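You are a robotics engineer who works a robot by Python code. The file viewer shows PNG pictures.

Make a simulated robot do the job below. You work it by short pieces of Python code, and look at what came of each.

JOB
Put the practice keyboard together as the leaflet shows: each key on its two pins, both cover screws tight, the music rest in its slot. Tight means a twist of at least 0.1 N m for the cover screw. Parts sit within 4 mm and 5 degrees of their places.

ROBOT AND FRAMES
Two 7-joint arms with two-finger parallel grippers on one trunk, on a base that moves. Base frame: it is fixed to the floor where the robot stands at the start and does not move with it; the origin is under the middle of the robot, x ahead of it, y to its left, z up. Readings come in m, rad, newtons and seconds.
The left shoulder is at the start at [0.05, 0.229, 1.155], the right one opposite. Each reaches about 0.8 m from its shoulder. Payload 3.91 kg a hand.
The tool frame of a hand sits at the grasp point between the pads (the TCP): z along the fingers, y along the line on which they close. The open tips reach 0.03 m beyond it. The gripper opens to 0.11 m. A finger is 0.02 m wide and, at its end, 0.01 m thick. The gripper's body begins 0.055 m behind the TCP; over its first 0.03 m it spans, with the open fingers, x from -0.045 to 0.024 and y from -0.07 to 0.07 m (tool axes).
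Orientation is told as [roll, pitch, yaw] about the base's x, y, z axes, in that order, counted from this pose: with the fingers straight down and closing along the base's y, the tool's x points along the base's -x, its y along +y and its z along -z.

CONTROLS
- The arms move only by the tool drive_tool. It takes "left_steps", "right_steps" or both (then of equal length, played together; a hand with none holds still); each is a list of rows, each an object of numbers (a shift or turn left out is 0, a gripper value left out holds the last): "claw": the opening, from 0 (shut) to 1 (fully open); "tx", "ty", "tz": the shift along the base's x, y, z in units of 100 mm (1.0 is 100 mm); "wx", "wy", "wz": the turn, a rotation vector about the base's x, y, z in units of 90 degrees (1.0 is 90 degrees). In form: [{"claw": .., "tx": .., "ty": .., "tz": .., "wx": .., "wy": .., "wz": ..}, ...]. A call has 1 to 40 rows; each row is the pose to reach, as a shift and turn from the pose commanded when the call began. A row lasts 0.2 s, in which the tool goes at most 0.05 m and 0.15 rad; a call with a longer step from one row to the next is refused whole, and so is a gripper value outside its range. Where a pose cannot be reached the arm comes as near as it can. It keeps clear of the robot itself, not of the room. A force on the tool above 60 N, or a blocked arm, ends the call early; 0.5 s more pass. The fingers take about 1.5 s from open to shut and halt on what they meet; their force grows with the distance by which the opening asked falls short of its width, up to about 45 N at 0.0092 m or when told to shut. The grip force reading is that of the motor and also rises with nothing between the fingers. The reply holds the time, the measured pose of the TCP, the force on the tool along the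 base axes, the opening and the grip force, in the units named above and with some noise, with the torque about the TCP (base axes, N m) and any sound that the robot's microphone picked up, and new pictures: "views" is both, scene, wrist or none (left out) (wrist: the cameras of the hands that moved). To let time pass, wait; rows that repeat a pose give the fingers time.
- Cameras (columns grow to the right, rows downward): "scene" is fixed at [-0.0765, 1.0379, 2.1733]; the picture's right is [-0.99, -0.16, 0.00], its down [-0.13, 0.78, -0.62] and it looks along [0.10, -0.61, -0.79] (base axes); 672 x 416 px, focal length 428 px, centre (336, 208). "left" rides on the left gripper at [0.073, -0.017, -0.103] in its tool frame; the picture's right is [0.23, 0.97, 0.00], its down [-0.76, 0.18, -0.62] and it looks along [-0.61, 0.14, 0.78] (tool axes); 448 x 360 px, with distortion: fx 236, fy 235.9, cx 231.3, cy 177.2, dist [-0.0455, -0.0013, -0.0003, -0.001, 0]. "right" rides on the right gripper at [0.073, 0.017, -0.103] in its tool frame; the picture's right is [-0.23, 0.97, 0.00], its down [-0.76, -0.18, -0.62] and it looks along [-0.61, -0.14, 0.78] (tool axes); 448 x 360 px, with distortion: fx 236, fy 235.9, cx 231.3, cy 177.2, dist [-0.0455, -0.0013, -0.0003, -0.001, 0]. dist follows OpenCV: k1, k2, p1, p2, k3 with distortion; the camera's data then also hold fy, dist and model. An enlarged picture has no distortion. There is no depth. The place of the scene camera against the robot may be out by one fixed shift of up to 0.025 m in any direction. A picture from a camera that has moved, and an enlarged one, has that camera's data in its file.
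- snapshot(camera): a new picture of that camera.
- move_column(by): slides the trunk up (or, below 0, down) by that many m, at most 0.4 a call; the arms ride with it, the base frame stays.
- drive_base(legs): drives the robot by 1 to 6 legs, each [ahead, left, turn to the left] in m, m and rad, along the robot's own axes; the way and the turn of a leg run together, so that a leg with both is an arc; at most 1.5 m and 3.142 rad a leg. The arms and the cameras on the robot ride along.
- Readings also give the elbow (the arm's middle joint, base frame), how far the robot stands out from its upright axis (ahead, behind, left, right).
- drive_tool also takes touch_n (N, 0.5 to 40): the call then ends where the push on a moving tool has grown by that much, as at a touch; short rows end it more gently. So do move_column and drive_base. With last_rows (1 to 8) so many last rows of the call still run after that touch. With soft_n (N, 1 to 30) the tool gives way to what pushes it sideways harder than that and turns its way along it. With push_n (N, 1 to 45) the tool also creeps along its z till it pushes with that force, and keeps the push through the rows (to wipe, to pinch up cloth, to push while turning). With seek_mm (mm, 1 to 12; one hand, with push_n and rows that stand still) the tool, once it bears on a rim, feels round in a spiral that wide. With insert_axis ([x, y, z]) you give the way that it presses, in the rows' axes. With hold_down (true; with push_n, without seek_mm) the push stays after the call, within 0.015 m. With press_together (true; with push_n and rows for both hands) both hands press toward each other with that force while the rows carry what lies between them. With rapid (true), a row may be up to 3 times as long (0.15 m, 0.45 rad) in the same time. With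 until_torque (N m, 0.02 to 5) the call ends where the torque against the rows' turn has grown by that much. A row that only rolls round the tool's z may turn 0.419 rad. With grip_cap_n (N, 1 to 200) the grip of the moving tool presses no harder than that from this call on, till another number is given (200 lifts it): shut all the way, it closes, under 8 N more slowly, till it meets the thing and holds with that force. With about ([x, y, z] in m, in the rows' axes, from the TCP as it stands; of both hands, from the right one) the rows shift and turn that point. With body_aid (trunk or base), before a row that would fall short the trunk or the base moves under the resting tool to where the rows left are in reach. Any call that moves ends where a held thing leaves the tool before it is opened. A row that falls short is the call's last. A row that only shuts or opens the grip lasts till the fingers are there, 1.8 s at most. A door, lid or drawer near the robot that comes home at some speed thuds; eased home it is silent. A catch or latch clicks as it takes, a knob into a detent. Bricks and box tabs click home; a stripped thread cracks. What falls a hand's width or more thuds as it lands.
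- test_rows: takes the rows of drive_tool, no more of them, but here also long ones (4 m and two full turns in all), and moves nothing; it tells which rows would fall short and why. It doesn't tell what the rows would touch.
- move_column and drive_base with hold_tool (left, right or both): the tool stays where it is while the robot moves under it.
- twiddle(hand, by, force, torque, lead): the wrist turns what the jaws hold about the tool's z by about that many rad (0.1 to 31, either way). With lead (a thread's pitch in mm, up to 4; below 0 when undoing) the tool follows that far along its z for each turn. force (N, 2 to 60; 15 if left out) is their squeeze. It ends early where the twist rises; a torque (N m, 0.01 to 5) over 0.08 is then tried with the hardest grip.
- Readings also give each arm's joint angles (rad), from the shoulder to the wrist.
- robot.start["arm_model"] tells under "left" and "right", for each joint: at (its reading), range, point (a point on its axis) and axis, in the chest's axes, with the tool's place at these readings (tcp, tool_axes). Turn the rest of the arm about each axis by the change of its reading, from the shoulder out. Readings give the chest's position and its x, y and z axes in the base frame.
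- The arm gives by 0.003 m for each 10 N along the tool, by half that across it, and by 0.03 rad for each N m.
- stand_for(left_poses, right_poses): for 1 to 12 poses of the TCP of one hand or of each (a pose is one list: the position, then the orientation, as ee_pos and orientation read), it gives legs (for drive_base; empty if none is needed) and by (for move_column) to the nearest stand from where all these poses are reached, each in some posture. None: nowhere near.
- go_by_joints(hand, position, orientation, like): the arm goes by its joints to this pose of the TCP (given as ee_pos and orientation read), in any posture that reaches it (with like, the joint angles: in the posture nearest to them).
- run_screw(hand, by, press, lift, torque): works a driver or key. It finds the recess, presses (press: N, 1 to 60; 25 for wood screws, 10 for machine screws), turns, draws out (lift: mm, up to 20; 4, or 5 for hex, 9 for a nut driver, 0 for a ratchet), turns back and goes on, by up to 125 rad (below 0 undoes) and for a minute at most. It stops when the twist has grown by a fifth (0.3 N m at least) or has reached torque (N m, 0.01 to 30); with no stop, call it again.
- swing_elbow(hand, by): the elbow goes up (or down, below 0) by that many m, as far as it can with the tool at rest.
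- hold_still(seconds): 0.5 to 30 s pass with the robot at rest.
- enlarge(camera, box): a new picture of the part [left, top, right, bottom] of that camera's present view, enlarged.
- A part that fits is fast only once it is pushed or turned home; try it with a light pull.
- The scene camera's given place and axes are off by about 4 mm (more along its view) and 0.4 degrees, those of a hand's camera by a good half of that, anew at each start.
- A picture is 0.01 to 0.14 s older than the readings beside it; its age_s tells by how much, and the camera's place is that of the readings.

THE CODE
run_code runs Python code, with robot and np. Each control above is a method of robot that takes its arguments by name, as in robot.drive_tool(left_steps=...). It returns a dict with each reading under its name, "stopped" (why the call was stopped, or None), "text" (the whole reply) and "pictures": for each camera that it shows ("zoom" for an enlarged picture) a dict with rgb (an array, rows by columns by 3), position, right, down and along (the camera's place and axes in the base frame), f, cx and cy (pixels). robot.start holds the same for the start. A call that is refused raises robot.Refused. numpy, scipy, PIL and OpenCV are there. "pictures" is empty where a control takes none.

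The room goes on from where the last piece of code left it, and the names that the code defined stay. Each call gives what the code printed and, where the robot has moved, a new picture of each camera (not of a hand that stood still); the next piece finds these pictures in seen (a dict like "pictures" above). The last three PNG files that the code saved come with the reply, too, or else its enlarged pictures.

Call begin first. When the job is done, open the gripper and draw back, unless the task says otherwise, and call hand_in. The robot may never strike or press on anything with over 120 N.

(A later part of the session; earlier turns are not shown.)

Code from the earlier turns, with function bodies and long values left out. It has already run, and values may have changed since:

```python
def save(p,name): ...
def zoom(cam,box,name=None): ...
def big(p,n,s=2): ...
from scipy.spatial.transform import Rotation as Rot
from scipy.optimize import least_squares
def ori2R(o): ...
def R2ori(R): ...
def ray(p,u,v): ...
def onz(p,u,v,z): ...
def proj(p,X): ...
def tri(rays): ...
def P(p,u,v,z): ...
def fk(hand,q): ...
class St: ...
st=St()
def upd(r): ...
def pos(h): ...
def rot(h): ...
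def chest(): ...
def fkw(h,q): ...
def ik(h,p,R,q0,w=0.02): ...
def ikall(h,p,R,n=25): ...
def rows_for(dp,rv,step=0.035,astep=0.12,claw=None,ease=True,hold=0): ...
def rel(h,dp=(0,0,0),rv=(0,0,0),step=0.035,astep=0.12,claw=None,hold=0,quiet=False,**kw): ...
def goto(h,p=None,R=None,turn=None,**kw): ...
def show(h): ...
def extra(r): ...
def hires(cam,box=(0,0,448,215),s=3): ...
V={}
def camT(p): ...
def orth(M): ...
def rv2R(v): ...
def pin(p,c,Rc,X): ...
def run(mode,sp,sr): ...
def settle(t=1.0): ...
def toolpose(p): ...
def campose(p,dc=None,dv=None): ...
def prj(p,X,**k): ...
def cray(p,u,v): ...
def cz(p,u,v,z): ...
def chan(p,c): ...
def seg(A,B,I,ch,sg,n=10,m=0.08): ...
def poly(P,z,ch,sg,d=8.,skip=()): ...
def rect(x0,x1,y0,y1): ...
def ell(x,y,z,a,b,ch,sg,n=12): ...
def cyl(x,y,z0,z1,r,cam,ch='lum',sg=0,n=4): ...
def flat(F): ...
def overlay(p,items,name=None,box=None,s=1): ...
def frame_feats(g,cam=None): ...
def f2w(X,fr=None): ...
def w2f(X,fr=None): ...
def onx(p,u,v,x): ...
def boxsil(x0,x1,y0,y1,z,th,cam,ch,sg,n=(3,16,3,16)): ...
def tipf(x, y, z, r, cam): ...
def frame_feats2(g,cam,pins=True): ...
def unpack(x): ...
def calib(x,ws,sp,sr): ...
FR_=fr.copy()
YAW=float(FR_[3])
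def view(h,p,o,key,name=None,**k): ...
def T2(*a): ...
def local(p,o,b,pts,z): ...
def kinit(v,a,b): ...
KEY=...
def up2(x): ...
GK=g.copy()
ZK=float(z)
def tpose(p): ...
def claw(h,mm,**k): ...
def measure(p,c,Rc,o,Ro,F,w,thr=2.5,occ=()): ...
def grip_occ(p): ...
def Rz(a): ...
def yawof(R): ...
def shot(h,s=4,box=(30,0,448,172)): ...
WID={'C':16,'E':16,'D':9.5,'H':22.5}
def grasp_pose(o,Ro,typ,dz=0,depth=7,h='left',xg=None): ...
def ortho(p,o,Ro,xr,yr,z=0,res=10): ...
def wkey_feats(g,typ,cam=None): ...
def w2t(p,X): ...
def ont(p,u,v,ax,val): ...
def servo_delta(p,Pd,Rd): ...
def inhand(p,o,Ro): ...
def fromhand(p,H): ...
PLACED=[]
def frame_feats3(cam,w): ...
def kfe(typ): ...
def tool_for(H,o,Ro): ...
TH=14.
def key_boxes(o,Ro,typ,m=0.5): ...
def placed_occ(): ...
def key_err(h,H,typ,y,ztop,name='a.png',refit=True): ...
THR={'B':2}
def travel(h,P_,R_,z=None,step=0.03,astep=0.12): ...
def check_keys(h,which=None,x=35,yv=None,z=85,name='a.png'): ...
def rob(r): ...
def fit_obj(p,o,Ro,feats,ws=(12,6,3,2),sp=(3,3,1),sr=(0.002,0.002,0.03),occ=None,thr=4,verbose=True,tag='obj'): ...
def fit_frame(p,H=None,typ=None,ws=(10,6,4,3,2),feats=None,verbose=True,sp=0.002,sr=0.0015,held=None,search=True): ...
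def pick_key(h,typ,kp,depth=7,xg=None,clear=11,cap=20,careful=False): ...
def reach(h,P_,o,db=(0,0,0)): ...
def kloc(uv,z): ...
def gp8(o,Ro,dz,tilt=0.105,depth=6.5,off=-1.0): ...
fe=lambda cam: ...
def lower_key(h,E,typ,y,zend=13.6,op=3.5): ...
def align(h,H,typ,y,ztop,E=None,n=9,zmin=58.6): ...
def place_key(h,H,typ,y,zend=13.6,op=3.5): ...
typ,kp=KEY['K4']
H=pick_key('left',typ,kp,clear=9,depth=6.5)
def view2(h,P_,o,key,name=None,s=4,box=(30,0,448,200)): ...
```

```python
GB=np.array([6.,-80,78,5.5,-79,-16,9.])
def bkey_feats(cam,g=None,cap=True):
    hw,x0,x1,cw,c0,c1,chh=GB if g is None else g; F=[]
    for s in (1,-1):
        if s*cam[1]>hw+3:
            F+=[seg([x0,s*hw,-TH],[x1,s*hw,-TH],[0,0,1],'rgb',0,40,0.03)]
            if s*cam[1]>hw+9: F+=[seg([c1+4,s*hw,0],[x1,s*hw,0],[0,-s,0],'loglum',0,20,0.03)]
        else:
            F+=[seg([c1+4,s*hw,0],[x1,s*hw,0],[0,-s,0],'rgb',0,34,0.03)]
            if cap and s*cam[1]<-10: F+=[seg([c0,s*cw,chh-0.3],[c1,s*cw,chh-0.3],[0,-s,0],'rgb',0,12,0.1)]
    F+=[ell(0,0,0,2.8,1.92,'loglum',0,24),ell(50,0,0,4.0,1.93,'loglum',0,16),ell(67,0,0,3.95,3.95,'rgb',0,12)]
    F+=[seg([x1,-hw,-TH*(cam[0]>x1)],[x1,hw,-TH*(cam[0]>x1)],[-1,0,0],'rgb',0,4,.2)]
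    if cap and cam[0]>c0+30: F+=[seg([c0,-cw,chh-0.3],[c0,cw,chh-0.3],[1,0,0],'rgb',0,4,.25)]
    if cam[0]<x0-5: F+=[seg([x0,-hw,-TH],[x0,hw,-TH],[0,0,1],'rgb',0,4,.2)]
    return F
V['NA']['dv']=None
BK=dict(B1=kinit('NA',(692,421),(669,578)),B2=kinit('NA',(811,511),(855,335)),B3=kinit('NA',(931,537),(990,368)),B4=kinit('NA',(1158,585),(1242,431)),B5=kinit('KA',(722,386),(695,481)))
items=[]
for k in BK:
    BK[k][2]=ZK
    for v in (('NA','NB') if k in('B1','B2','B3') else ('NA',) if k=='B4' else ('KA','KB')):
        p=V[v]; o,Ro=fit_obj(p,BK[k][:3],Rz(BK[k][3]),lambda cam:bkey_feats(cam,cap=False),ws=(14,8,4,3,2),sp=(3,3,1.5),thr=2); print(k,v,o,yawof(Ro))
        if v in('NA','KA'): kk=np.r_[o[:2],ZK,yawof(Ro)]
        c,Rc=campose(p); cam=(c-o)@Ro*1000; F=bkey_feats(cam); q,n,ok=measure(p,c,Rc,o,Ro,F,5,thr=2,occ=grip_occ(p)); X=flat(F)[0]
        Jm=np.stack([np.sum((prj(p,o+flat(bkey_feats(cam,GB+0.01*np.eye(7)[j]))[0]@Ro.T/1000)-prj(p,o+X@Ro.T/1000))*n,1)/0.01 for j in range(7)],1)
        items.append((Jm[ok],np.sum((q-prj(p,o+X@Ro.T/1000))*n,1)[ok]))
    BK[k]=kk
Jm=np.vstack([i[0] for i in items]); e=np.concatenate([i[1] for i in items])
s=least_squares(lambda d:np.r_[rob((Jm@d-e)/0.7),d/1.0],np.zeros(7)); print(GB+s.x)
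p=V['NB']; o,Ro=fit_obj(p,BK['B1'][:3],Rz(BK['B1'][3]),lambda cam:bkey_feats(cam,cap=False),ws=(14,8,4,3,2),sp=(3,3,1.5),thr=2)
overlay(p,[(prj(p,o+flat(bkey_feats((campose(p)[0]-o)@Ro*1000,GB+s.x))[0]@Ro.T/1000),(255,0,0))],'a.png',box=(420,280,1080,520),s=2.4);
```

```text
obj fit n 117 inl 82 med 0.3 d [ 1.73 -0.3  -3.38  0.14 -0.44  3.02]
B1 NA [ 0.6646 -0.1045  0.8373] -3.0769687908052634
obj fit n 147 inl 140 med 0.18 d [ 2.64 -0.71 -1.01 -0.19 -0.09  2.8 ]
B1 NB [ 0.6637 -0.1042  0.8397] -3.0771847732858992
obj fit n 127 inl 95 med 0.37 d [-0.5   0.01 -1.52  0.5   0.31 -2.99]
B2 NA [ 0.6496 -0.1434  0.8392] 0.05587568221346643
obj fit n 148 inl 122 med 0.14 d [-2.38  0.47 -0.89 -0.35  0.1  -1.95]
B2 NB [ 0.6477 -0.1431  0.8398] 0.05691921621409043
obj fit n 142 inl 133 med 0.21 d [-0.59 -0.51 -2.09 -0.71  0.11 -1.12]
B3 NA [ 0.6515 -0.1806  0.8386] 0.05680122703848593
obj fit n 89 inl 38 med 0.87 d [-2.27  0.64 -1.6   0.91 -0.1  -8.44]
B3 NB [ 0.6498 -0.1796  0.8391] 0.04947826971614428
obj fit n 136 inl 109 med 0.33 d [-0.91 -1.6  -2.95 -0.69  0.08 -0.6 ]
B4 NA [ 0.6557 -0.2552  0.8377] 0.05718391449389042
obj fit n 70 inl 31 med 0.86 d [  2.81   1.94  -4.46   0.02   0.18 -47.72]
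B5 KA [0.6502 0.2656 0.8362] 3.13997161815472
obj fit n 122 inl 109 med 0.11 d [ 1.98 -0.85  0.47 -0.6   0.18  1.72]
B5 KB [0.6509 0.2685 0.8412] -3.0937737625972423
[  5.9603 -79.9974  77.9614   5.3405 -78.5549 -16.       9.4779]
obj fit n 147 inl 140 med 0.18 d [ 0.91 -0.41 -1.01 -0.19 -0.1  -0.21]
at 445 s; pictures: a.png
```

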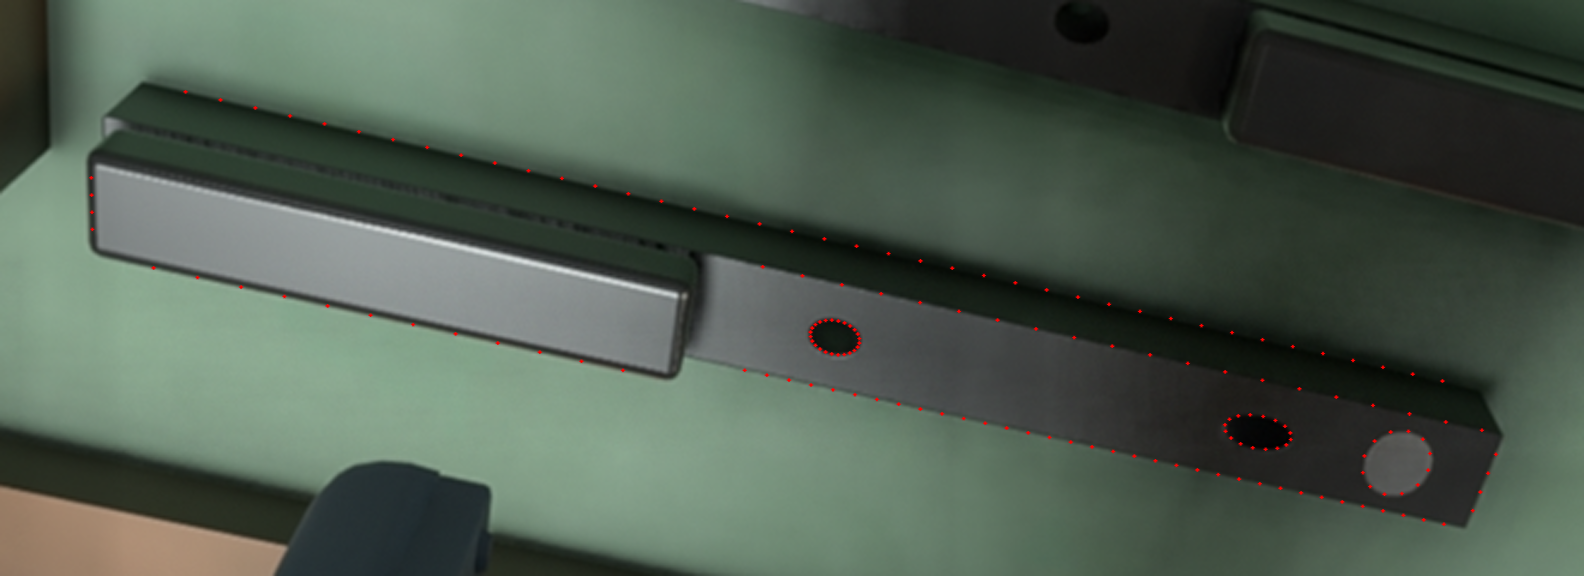

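```python
GB=np.array([5.98,-80,78,5.35,-78.6,-16,9.5]); WID['B']=11
BK['B5']=np.array([0.6509,0.2685,ZK,-3.094])
for k in BK: print(k,BK[k], reach('left',grasp_pose(BK[k][:3],Rz(BK[k][3]),'B',depth=-2)[0],[0,0,BK[k][3]+np.pi]))
def kfe(typ): return (lambda cam:bkey_feats(cam,cap=False)) if typ=='B' else (lambda cam:wkey_feats(GK,typ))
def key_boxes(o,Ro,typ,m=0.5):
    if typ=='B': return [(o,Ro,(-81,-6-m,-TH-m),(78+m,6+m,m)),(o,Ro,(-81,-5.5-m,-TH),(-15,5.5+m,10))]
    yl=4.75 if typ in('D','E') else 11.25; yr=-4.75 if typ in('D','C') else -11.25
    return [(o,Ro,(-82,yr-m,-TH-m),(78+m,yl+m,m)),(o,Ro,(-122,-11.25-m,-TH-m),(-81,11.25+m,m))]
goto('left',[0.68,0.2,0.99],[0,0,YAW+0.3])
H=pick_key('left','B',BK['B5'],depth=-2.0,clear=10)
```

```text
B1 [ 0.6646 -0.1045  0.8407 -3.077 ] (array([ 1.44, -0.11, -1.77,  1.51, -1.7 ,  1.38, -1.48]), np.float64(0.0), np.float64(0.0))
B2 [ 0.6496 -0.1434  0.8407  0.0559] (array([ 1.38, -0.25, -1.76,  1.56, -1.76,  1.43,  1.85]), np.float64(0.0), np.float64(0.0))
B3 [ 0.6515 -0.1806  0.8407  0.0568] (array([ 1.33, -0.36, -1.73,  1.4 , -1.78,  1.47,  1.8 ]), np.float64(0.0), np.float64(0.0))
B4 [ 0.6557 -0.2552  0.8407  0.0572] (array([ 1.14, -0.4 , -1.57,  1.31, -2.01,  1.48,  1.7 ]), np.float64(0.0311), np.float64(0.147))
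B5 [ 0.6509  0.2685  0.8407 -3.094 ] (array([ 1.29,  1.13, -1.63,  2.15, -1.85,  1.38, -2.09]), np.float64(0.0), np.float64(0.0))
numpy/_core/fromnumeric.py:3860: RuntimeWarning: Mean of empty slice.
  return _methods._mean(a, axis=axis, dtype=dtype,
numpy/_core/_methods.py:144: RuntimeWarning: invalid value encountered in scalar divide
  ret = ret.dtype.type(ret / rcount)
obj fit n 0 inl 0 med nan d [ 0.  0.  0.  0.  0. -0.]
Traceback (most recent call last):
  File "code59", line 11, in <module>
    H=pick_key('left','B',BK['B5'],depth=-2.0,clear=10)
  File "code38", line 7, in pick_key
    overlay(p,[(p['pts_obj'],(255,0,0))],'a.png'); assert p['q_obj'][0]>45
                                                          ^^^^^^^^^^^^^^^^
AssertionError
at 452 s; pictures: scene, left, a.png
```

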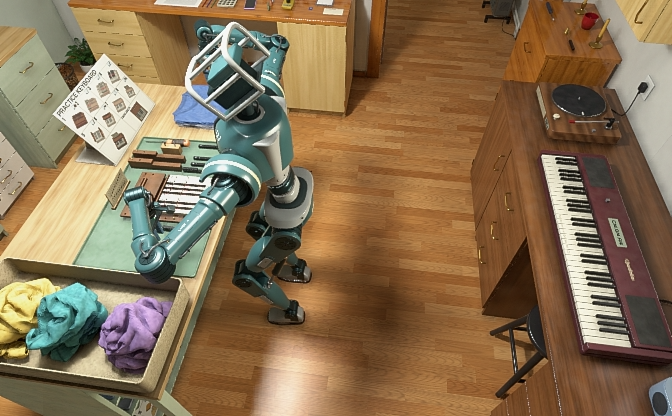

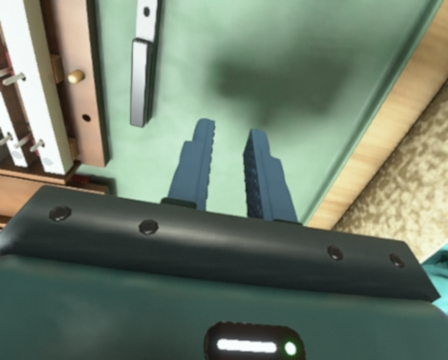

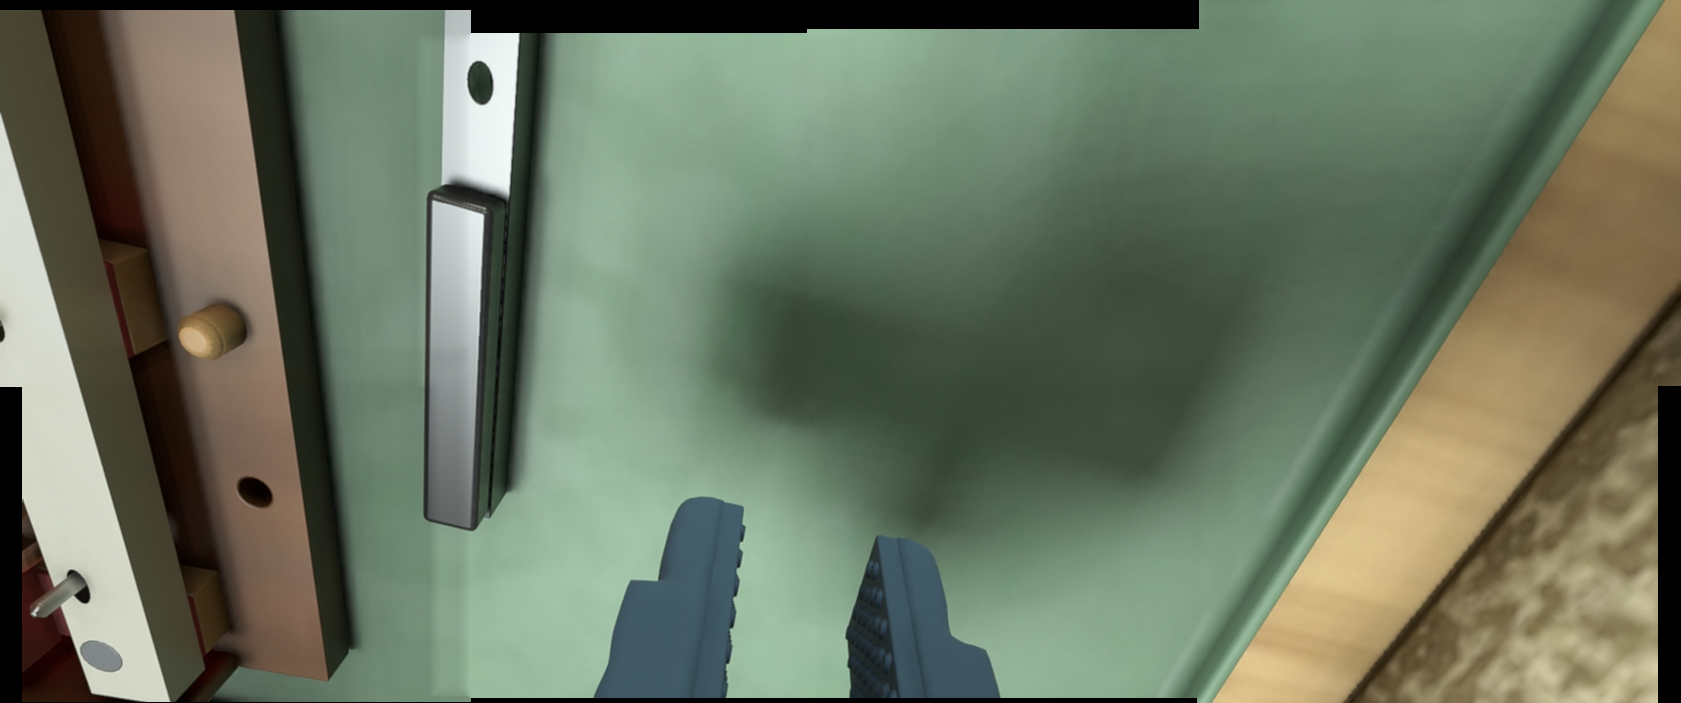

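```python
p=shot('left'); a=cz(p,481,82,ZK); b=cz(p,450,522,ZK+0.0095); d=a-b; print(a,b,np.arctan2(d[1],d[0]))
o,Ro=fit_obj(p,a,Rz(np.arctan2(d[1],d[0])),lambda cam:bkey_feats(cam),ws=(14,8,4,3,2),sp=(3,3,1.5),thr=2); print(o,yawof(Ro),w2f(o))
BK['B5']=np.r_[o[:2],ZK,yawof(Ro)]
H=pick_key('left','B',BK['B5'],depth=-2.0,clear=10)
```

```text
[0.6295 0.2005 0.8407] [0.7071 0.2009 0.8502] -3.136628180881788
obj fit n 67 inl 35 med 0.62 d [-0.23  0.25 -0.35  0.07 -0.03 11.6 ]
[0.6297 0.2002 0.8403] -3.1250243066821732 [-23.7383 152.1751  -0.4268]
obj fit n 73 inl 62 med 0.33 d [ -0.8   -0.49  -3.36   0.42   0.04 -10.66]
obj fit n 69 inl 30 med 0.86 d [-0.9  -0.83 -1.33 -0.04 -0.04 19.2 ]
last move [  0.9748   1.7919 -14.5703] [-4.145   2.6478 22.7724]
Traceback (most recent call last):
  File "code60", line 5, in <module>
    H=pick_key('left','B',BK['B5'],depth=-2.0,clear=10)
  File "code38", line 11, in pick_key
    assert np.linalg.norm(dp[:2])<0.003 and p['q_obj'][0]>40 and abs(dp[2]+0.013)<0.003
           ^^^^^^^^^^^^^^^^^^^^^^^^^^^^^^^^^^^^^^^^^^^^^^^^^^^^^^^^^^^^^^^^^^^^^^^^^^^^
AssertionError
at 460 s; pictures: scene, left, a.png
```

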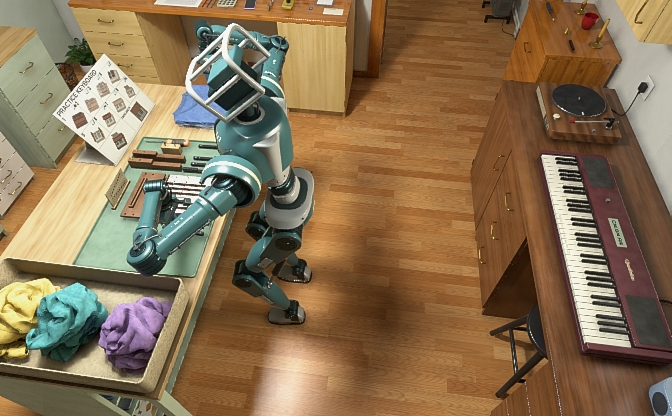

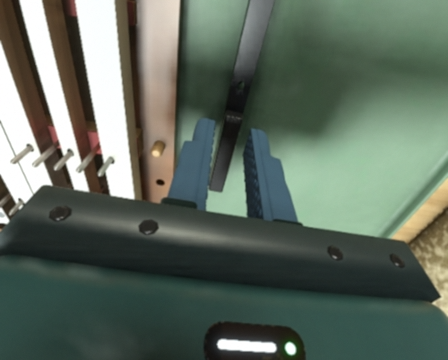

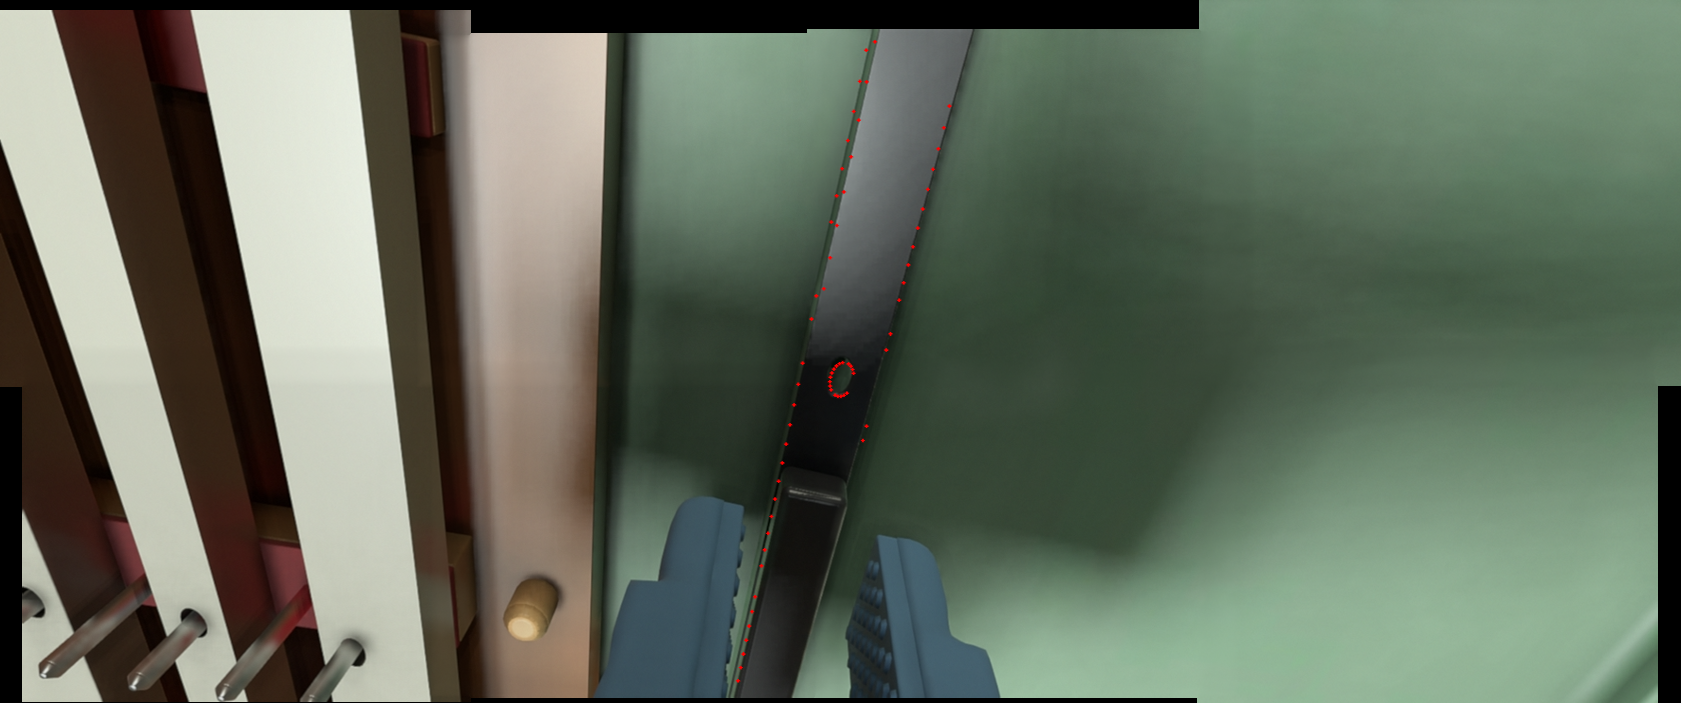

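```python
MODE={'B':'tray'}
def bkey_top(cam):
    hw=5.98; ch,sg=('green',-1) if MODE['B']=='tray' else ('rgb',0)
    F=[seg([-12,s*hw,0],[78,s*hw,0],[0,-s,0],ch,sg,45,0.01) for s in (1,-1)]
    F+=[ell(0,0,0,2.8,1.92,'green' if MODE['B']=='tray' else 'loglum',0,24),ell(50,0,0,4.0,1.93,'loglum',0,16),ell(67,0,0,3.95,3.95,'rgb',0,12)]
    if MODE['B']=='tray': F+=[seg([-78,-5.4,9.0],[-20,-5.4,9.0],[0,1,0],'green',-1,14),seg([-79,-4,9.2],[-79,4,9.2],[1,0,0],'green',-1,4)]
    return F
def kfe(typ): return bkey_top if typ=='B' else (lambda cam:wkey_feats(GK,typ))
p=shot('left'); o,Ro=fit_obj(p,BK['B5'][:3],Rz(BK['B5'][3]-0.005),kfe('B'),ws=(20,14,8,4,3,2),sp=(3,3,1.5),thr=2); print(o,yawof(Ro),w2t(p,o))
overlay(p,[(p['pts_obj'],(255,0,0))],'a.png',box=(650,0,1100,700),s=1.6);
```

```text
obj fit n 88 inl 74 med 0.36 d [ 0.29 -0.36 -0.32 -0.02 -0.03 -3.37]
[0.6294 0.2006 0.8404] -3.1333922363646076 [29.1207 -0.0099 41.1319]
at 460 s; pictures: scene, a.png
```

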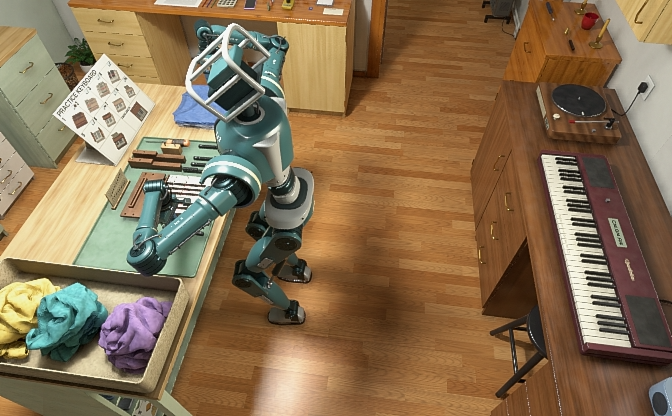

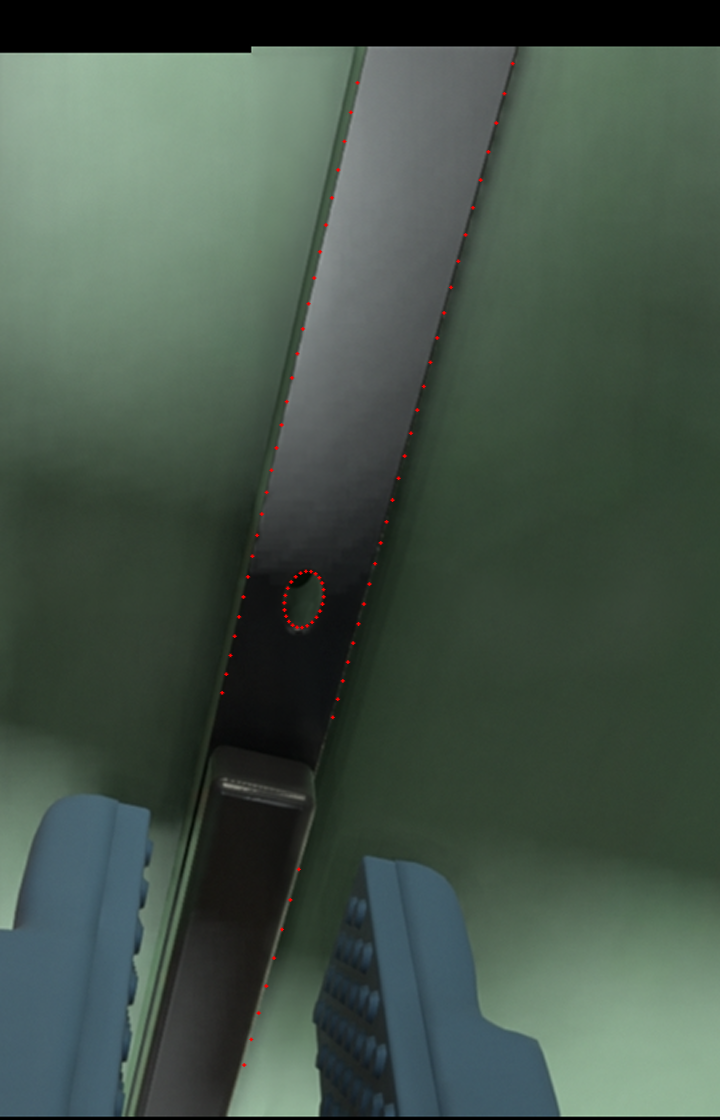

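```python
def pick_black(h,kp,clear=10,cap=20,skip=False):
    typ='B'; MODE['B']='tray'; o,Ro=kp[:3],Rz(kp[3]); gp=lambda dz:grasp_pose(o,Ro,typ,dz=dz,depth=-2.2,h=h)
    def fit(p,o,Ro,ws=(20,14,8,4,3,2)): return fit_obj(p,np.r_[o[:2],ZK-0.0005],Rz(yawof(Ro)),kfe(typ),ws=ws,sp=(3,3,0.35),thr=2)
    if not skip:
        claw(h,WID[typ]+clear,grip_cap_n=cap)
        travel(h,*gp(45)); p=shot(h); o,Ro=fit(p,o,Ro)
        overlay(p,[(p['pts_obj'],(255,0,0))],'a.png'); assert p['q_obj'][0]>45
        r=rel(h,*servo_delta(p,*gp(13)),step=0.005,touch_n=5); assert not r['stopped']
    p=shot(h); o,Ro=fit(p,o,Ro)
    dp,rv=servo_delta(p,*gp(0)); print('last move',dp*1000,rv*1000); overlay(p,[(p['pts_obj'],(255,0,0))],'a.png')
    assert np.linalg.norm(dp[:2])<0.003 and p['q_obj'][0]>40 and abs(dp[2]+0.013)<0.004
    r=rel(h,dp,rv*0.7,step=0.002,touch_n=4); assert not r['stopped']
    claw(h,0,grip_cap_n=cap); p=shot(h); o,Ro=fit(p,o,Ro); H=inhand(p,o,Ro); show(h)
    rel(h,[0,0,0.012],step=0.004); rel(h,[0,0,0.07],step=0.015); p=shot(h)
    o,Ro=fit_obj(p,*fromhand(p,H),kfe(typ),sp=(1,1,0.4),sr=(0.004,0.006,0.01),thr=2); H=inhand(p,o,Ro); print('in hand',H[0]*1000,Rot.from_matrix(H[1]@np.diag([1,-1,-1])).as_rotvec()*1000)
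    overlay(p,[(p['pts_obj'],(255,0,0))],'a.png'); return H
H=pick_black('left',np.r_[o[:2],ZK,yawof(Ro)],skip=True)
goto('left',[0.68,0.18,0.985]); goto('left',[0.68,0.16,0.985],[0,0,YAW+np.pi],astep=0.1)
y=70.5; travel('left',*tool_for(H,f2w([22,y,68]),Rz(FR_[3])),step=0.025,astep=0.1)
MODE['B']='keys'; E=key_err('left',H,'B',y,61,name='b.png'); p=E['p']; print(E['H'][0]*1000,p['q_obj'])
overlay(p,[(p['pts_obj'],(255,0,0))],'c.png',box=(650,0,1100,560),s=2);
```

```text
obj fit n 88 inl 79 med 0.29 d [-0.03 -0.03  0.15 -0.04 -0.01  0.37]
last move [ -0.9806   0.3666 -10.0461] [-4.1299  2.832   6.1928]
obj fit n 80 inl 61 med 0.37 d [-0.38 -0.65  0.2  -0.03  0.01 -0.28]
left pos [0.6584, 0.2002, 0.8707] ori [0.002, -0.003, 0.006] F [-0.1, -0.5, 0.1] M [0.02, 0.0, 0.02] open 0.0102 grip 20.4 q [1.265, 0.944, -1.62, 2.234, -1.901, 1.45, -1.873]
obj fit n 73 inl 45 med 0.39 d [-0.04  0.14 -0.68  0.63  1.09 -5.4 ]
in hand [28.2546 -0.1776 31.687 ] [ 2.1403  2.5112 -0.4741]
fq 141 232 bal [-1.36  1.8  53.58] guide dy 2.12 rot [-0.2  1.5  6.5] slip [-0.31  0.08 -0.16] F [-0.2, -0.6, -1.0]
[27.941  -0.1    31.5273] (np.int64(59), 81)
at 478 s; pictures: scene, left, a.png, b.png, c.png
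```

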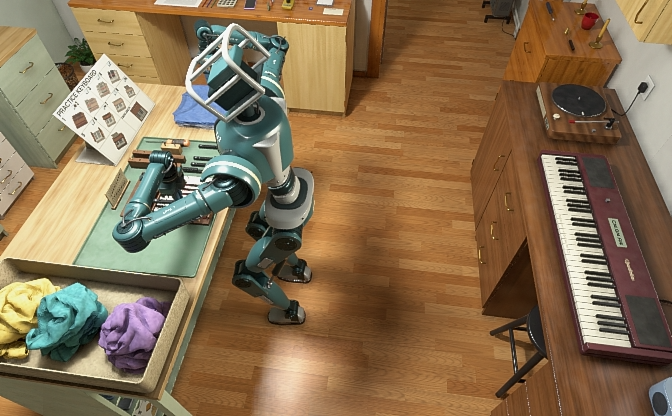

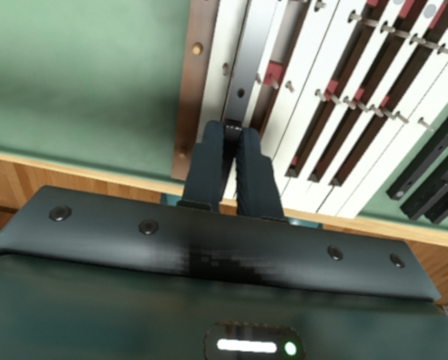

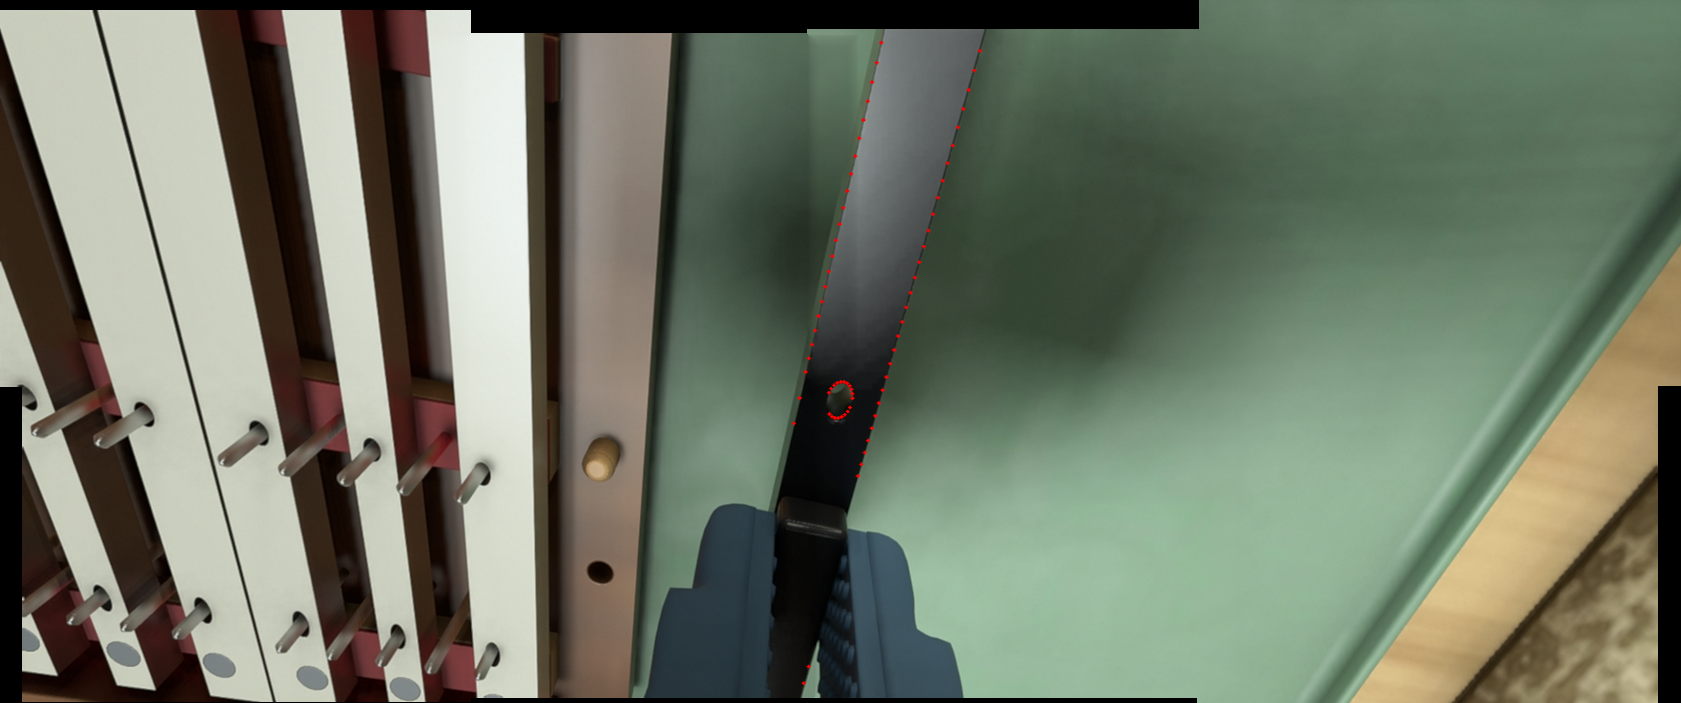

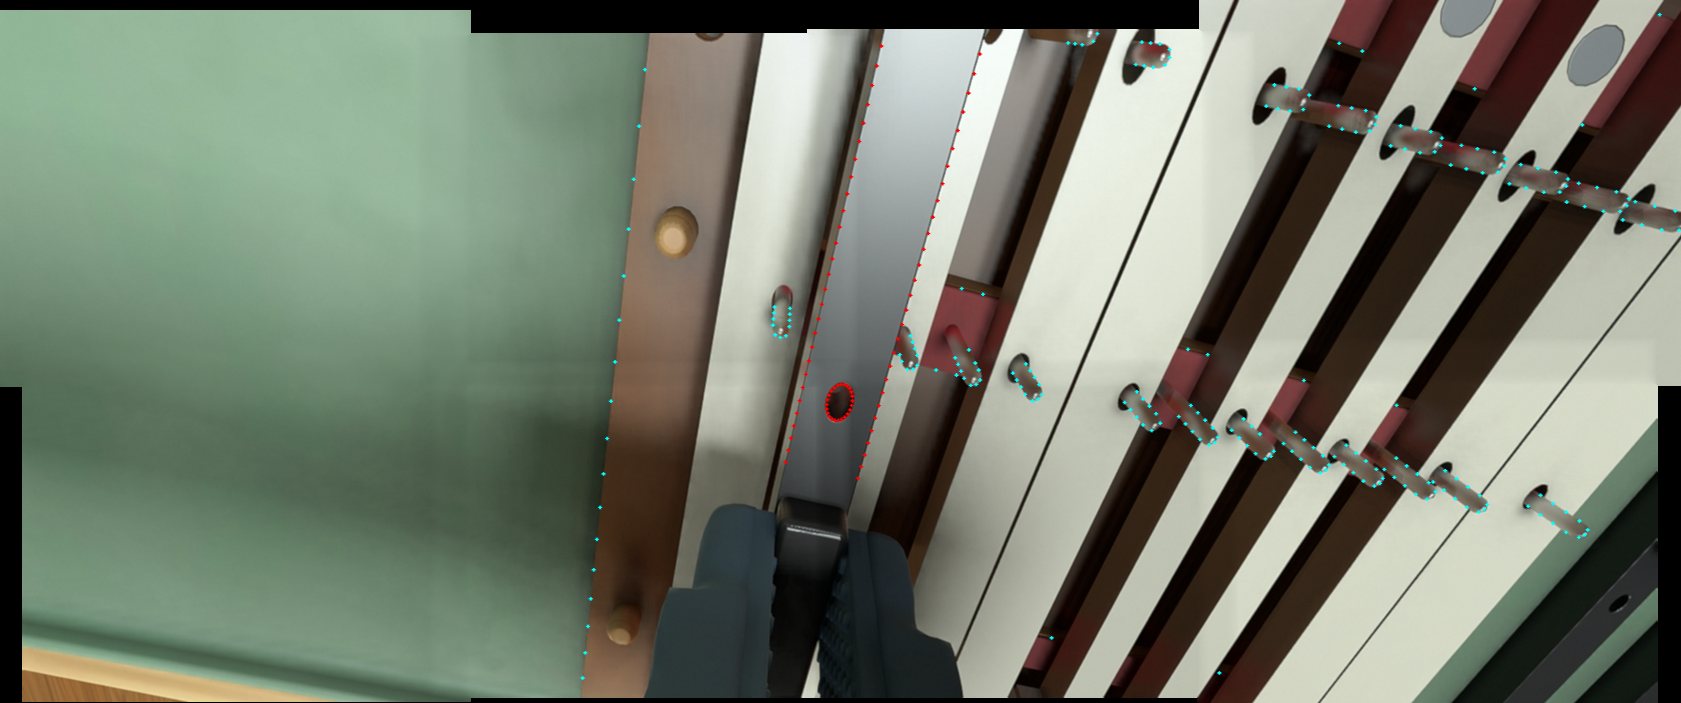

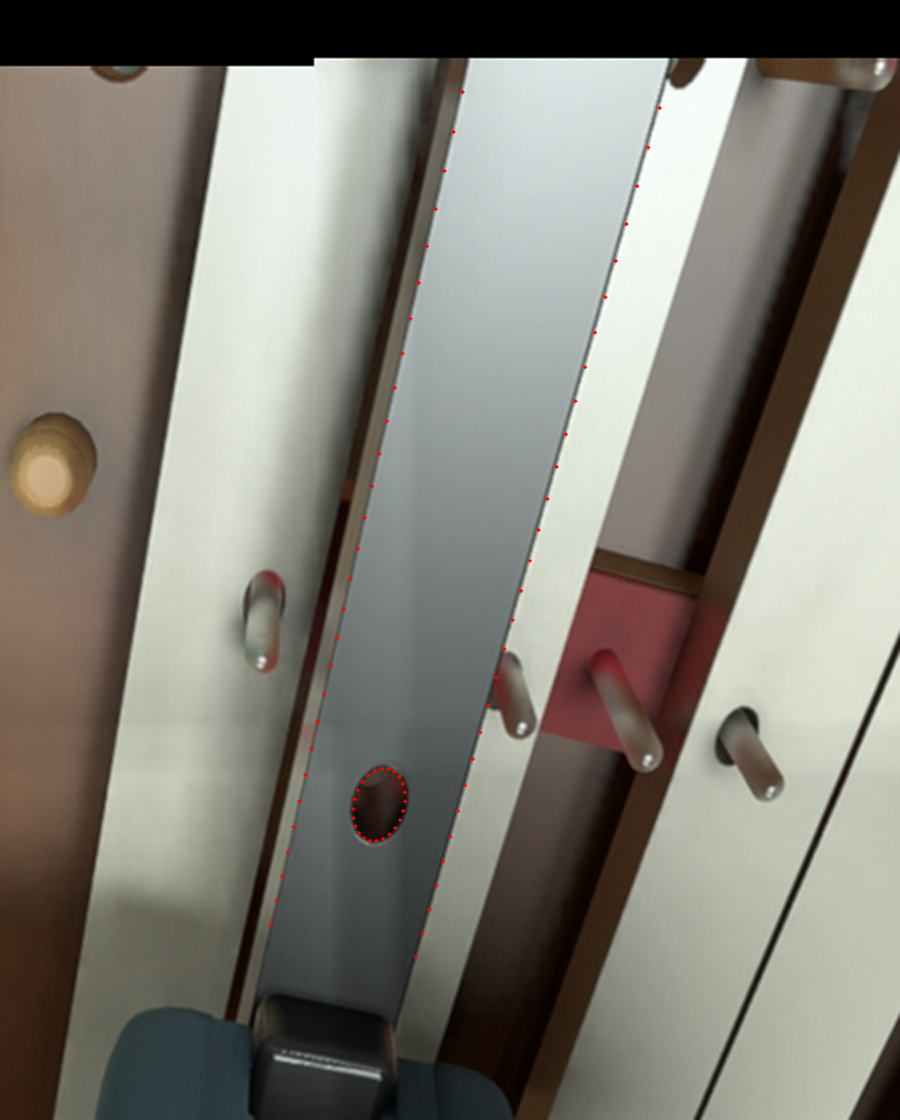

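```python
XT=22.3
def key_err(h,H,typ,y,ztop,name='a.png',refit=True):
    p=shot(h); fit_frame(p,H,typ,verbose=False)
    o,Ro=fromhand(p,H)
    if refit: o,Ro=fit_obj(p,o,Ro,kfe(typ),ws=(5,3,2),sp=(1,1,0.08),sr=(0.001,0.001,0.01),verbose=False,thr=THR.get(typ,4))
    H2=inhand(p,o,Ro); Rt=Rz(FR_[3]); a=w2f(o-Ro[:,2]*TH/1000); b=w2f(o+Ro@[0.05,0,-TH/1000]); e=Rot.from_matrix(Rt.T@Ro).as_rotvec()
    print('fq',int(p['fq'][0]),p['fq'][1],'bal',(a-[XT,y,0]).round(2),'guide dy %.2f'%(b[1]-y),'rot',(e*1000).round(1),'slip',((H2[0]-H[0])*1000).round(2),'F',st.r[h+'_ft_force'])
    Rd=Rt@Ro.T; tp,tR=tpose(p); Pd=f2w([XT,y,ztop])+Rd@(tp-o)
    if name: overlay(p,[(p['pts_frame'],(0,255,255))]+([(p['pts_obj'],(255,0,0))] if refit else []),name)
    return dict(p=p,H=H2,dp=Pd-tp,rv=Rot.from_matrix(Rd).as_rotvec(),a=a-[XT,y,0],gy=b[1]-y,e=e)
def align(h,H,typ,y,ztop,E=None,n=10,zmin=59):
    for i in range(n+1):
        tol=(0.6,0.3,0.35) if i<5 else (0.7,0.55,0.65)
        if E is None: E=key_err(h,H,typ,y,ztop); H=E['H']
        z=E['a'][2]+TH
        if (abs(E['a'][0])<tol[0] and abs(E['a'][1])<tol[1] and abs(E['gy'])<tol[2] and abs(E['e'][2])<0.005 and z<ztop+1.0 and np.abs(E['e'][:2]).max()<0.015) : E['ok']=True; return E
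        if i==n or E['p']['fq'][0]<50: E['ok']=False; return E
        g=1.0 if np.linalg.norm(E['dp'][:2])>0.001 else 0.7
        rv=E['rv']*np.where(np.abs(E['rv'])>0.009,0.8,[0,0,0.6 if abs(E['e'][2])>0.004 else 0])
        o=fromhand(E['p'],H)[0]; tp=tpose(E['p'])[0]
        zt=max(zmin,z-2.5 if z>ztop+1 else z-0.8)
        dp=(f2w([XT,y,zt])-o)*[g,g,1]-np.cross(rv,o-tp)
        rel(h,dp,rv,step=0.003); E=None
E=align('left',E['H'],'B',y,61,E); assert E['ok']
lower_key('left',E,'B',y,zend=13.8,op=4); p=check_keys('left',name='b.png',yv=20,which=PLACED[-1:])
```

```text
fq 147 233 bal [-0.19 -0.59 51.17] guide dy -0.70 rot [ 0.   1.6 -2.2] slip [ 0.02 -0.01 -0.01] F [1.1, -0.5, -1.5]
fq 137 229 bal [-0.2  -0.48 49.11] guide dy -0.57 rot [-0.6  2.  -1.9] slip [-0.   -0.   -0.02] F [-0.5, 0.6, -0.4]
fq 134 231 bal [-0.16  0.07 46.24] guide dy -0.04 rot [ 0.4  1.5 -2.1] slip [-0.   -0.01 -0.01] F [0.0, 0.5, -0.9]
fq 136 229 bal [ 0.46 -0.05 41.02] guide dy -0.15 rot [-0.   1.2 -2.1] slip [-0.    0.01 -0.  ] F [-0.1, 0.5, -0.1]
fq 125 217 bal [ 0.01 -0.03 34.14] guide dy -0.13 rot [ 0.6  2.  -2. ] slip [-0.01  0.   -0.01] F [0.3, -0.7, -0.7]
fq 117 200 bal [ 0.38 -0.04 13.3 ] guide dy 0.05 rot [0.5 1.8 1.8] slip [0.08 0.06 0.06] F [-0.8, -0.9, 0.9]
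frame fit n 236 inl 155 med 0.39 dv [ 0.04  0.01 -1.05  0.25  1.42  0.74]
B 70.5 top of hole [ 0.49  0.32 26.01] rot [-2.1 19.1  5.5] 111
at 493 s; pictures: scene, left, a.png, b.png
```

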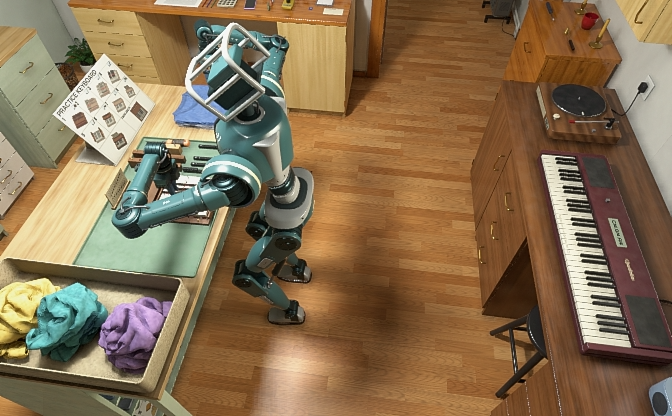

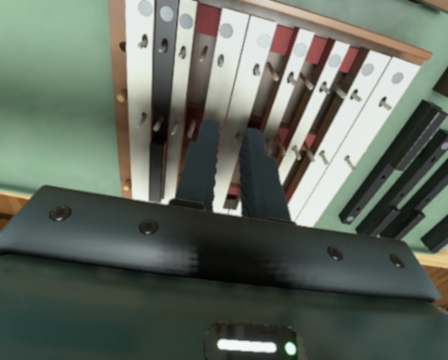

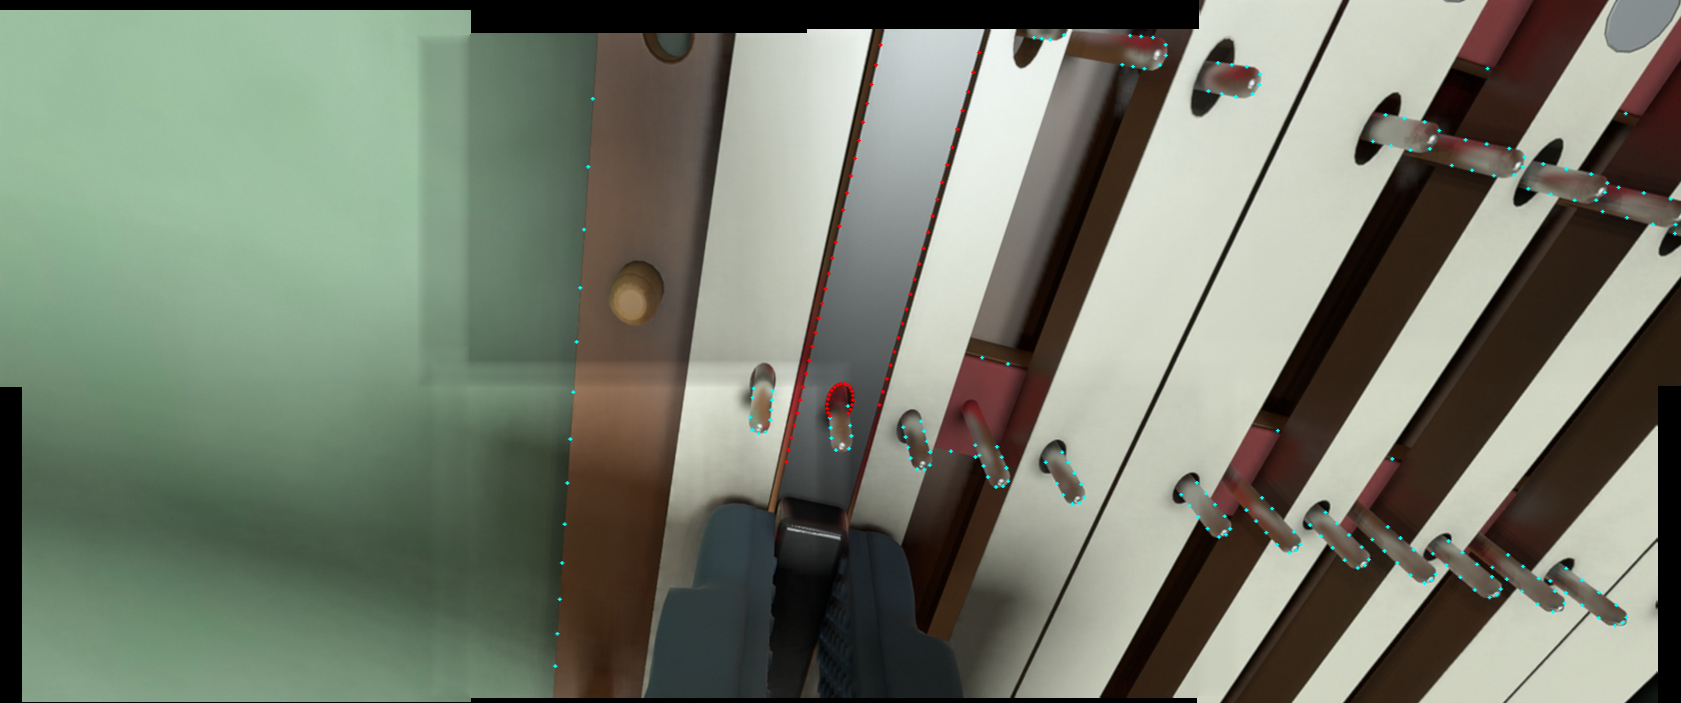

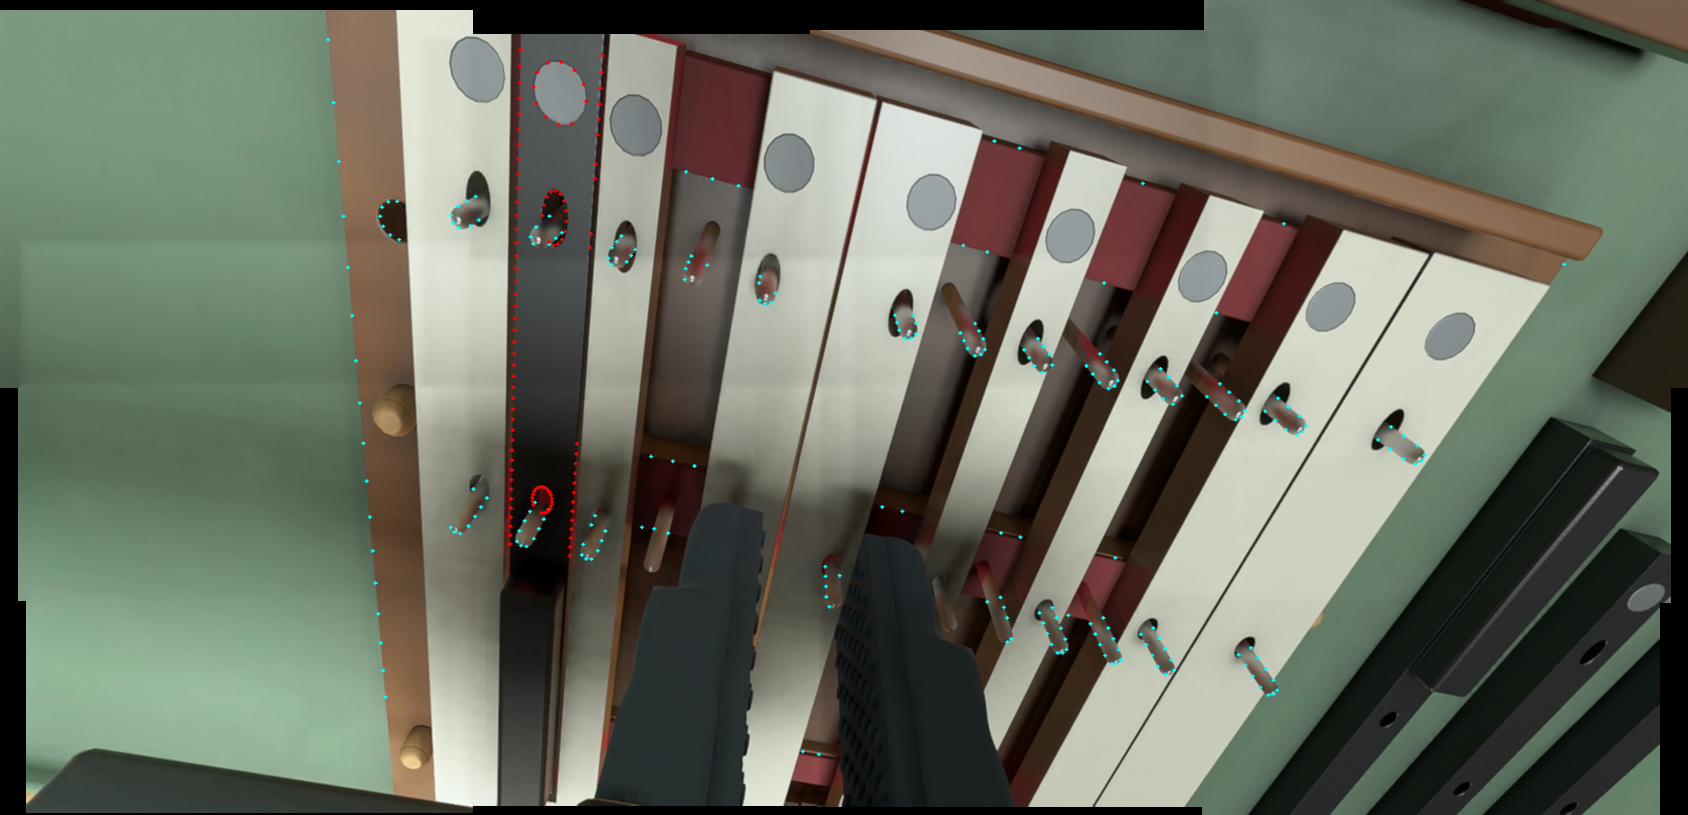

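```python
goto('left',[0.70,0.07,1.0])
r=upd(robot.drive_base(legs=[[-0.03,-0.09,0]],touch_n=8)); extra(r); print(r['robot x, y, heading'],r['chest position'])
goto('left',[0.69,-0.06,0.985],[0,0,YAW+0.2])
H=pick_black('left',BK['B1'])
```

```text
[0.3086, -0.0958, 0.053] [0.3095, -0.0938, 1.1636]
obj fit n 100 inl 68 med 0.35 d [-1.89  0.06 -0.33 -0.27 -0.16  2.65]
obj fit n 80 inl 64 med 0.39 d [ 0.71 -0.19 -0.54 -0.08  0.07  3.4 ]
last move [ -0.3529  -0.1543 -13.1886] [3.7811 0.2642 4.6062]
obj fit n 83 inl 57 med 0.5 d [-1.64  0.54 -0.16  0.04  0.04  4.57]
left pos [0.6947, -0.1052, 0.8699] ori [0.007, 0.003, 0.065] F [-0.2, -0.6, -0.2] M [-0.01, -0.02, -0.03] open 0.0101 grip 21.1 q [1.349, 0.183, -1.655, 1.689, -1.803, 1.48, -1.6]
obj fit n 71 inl 41 med 0.44 d [  0.     0.28  -1.03   0.59   0.62 -12.37]
in hand [27.3553 -0.2435 32.2381] [ 4.3683 -1.2855  1.4703]
at 514 s; pictures: scene, right, left, a.png
```

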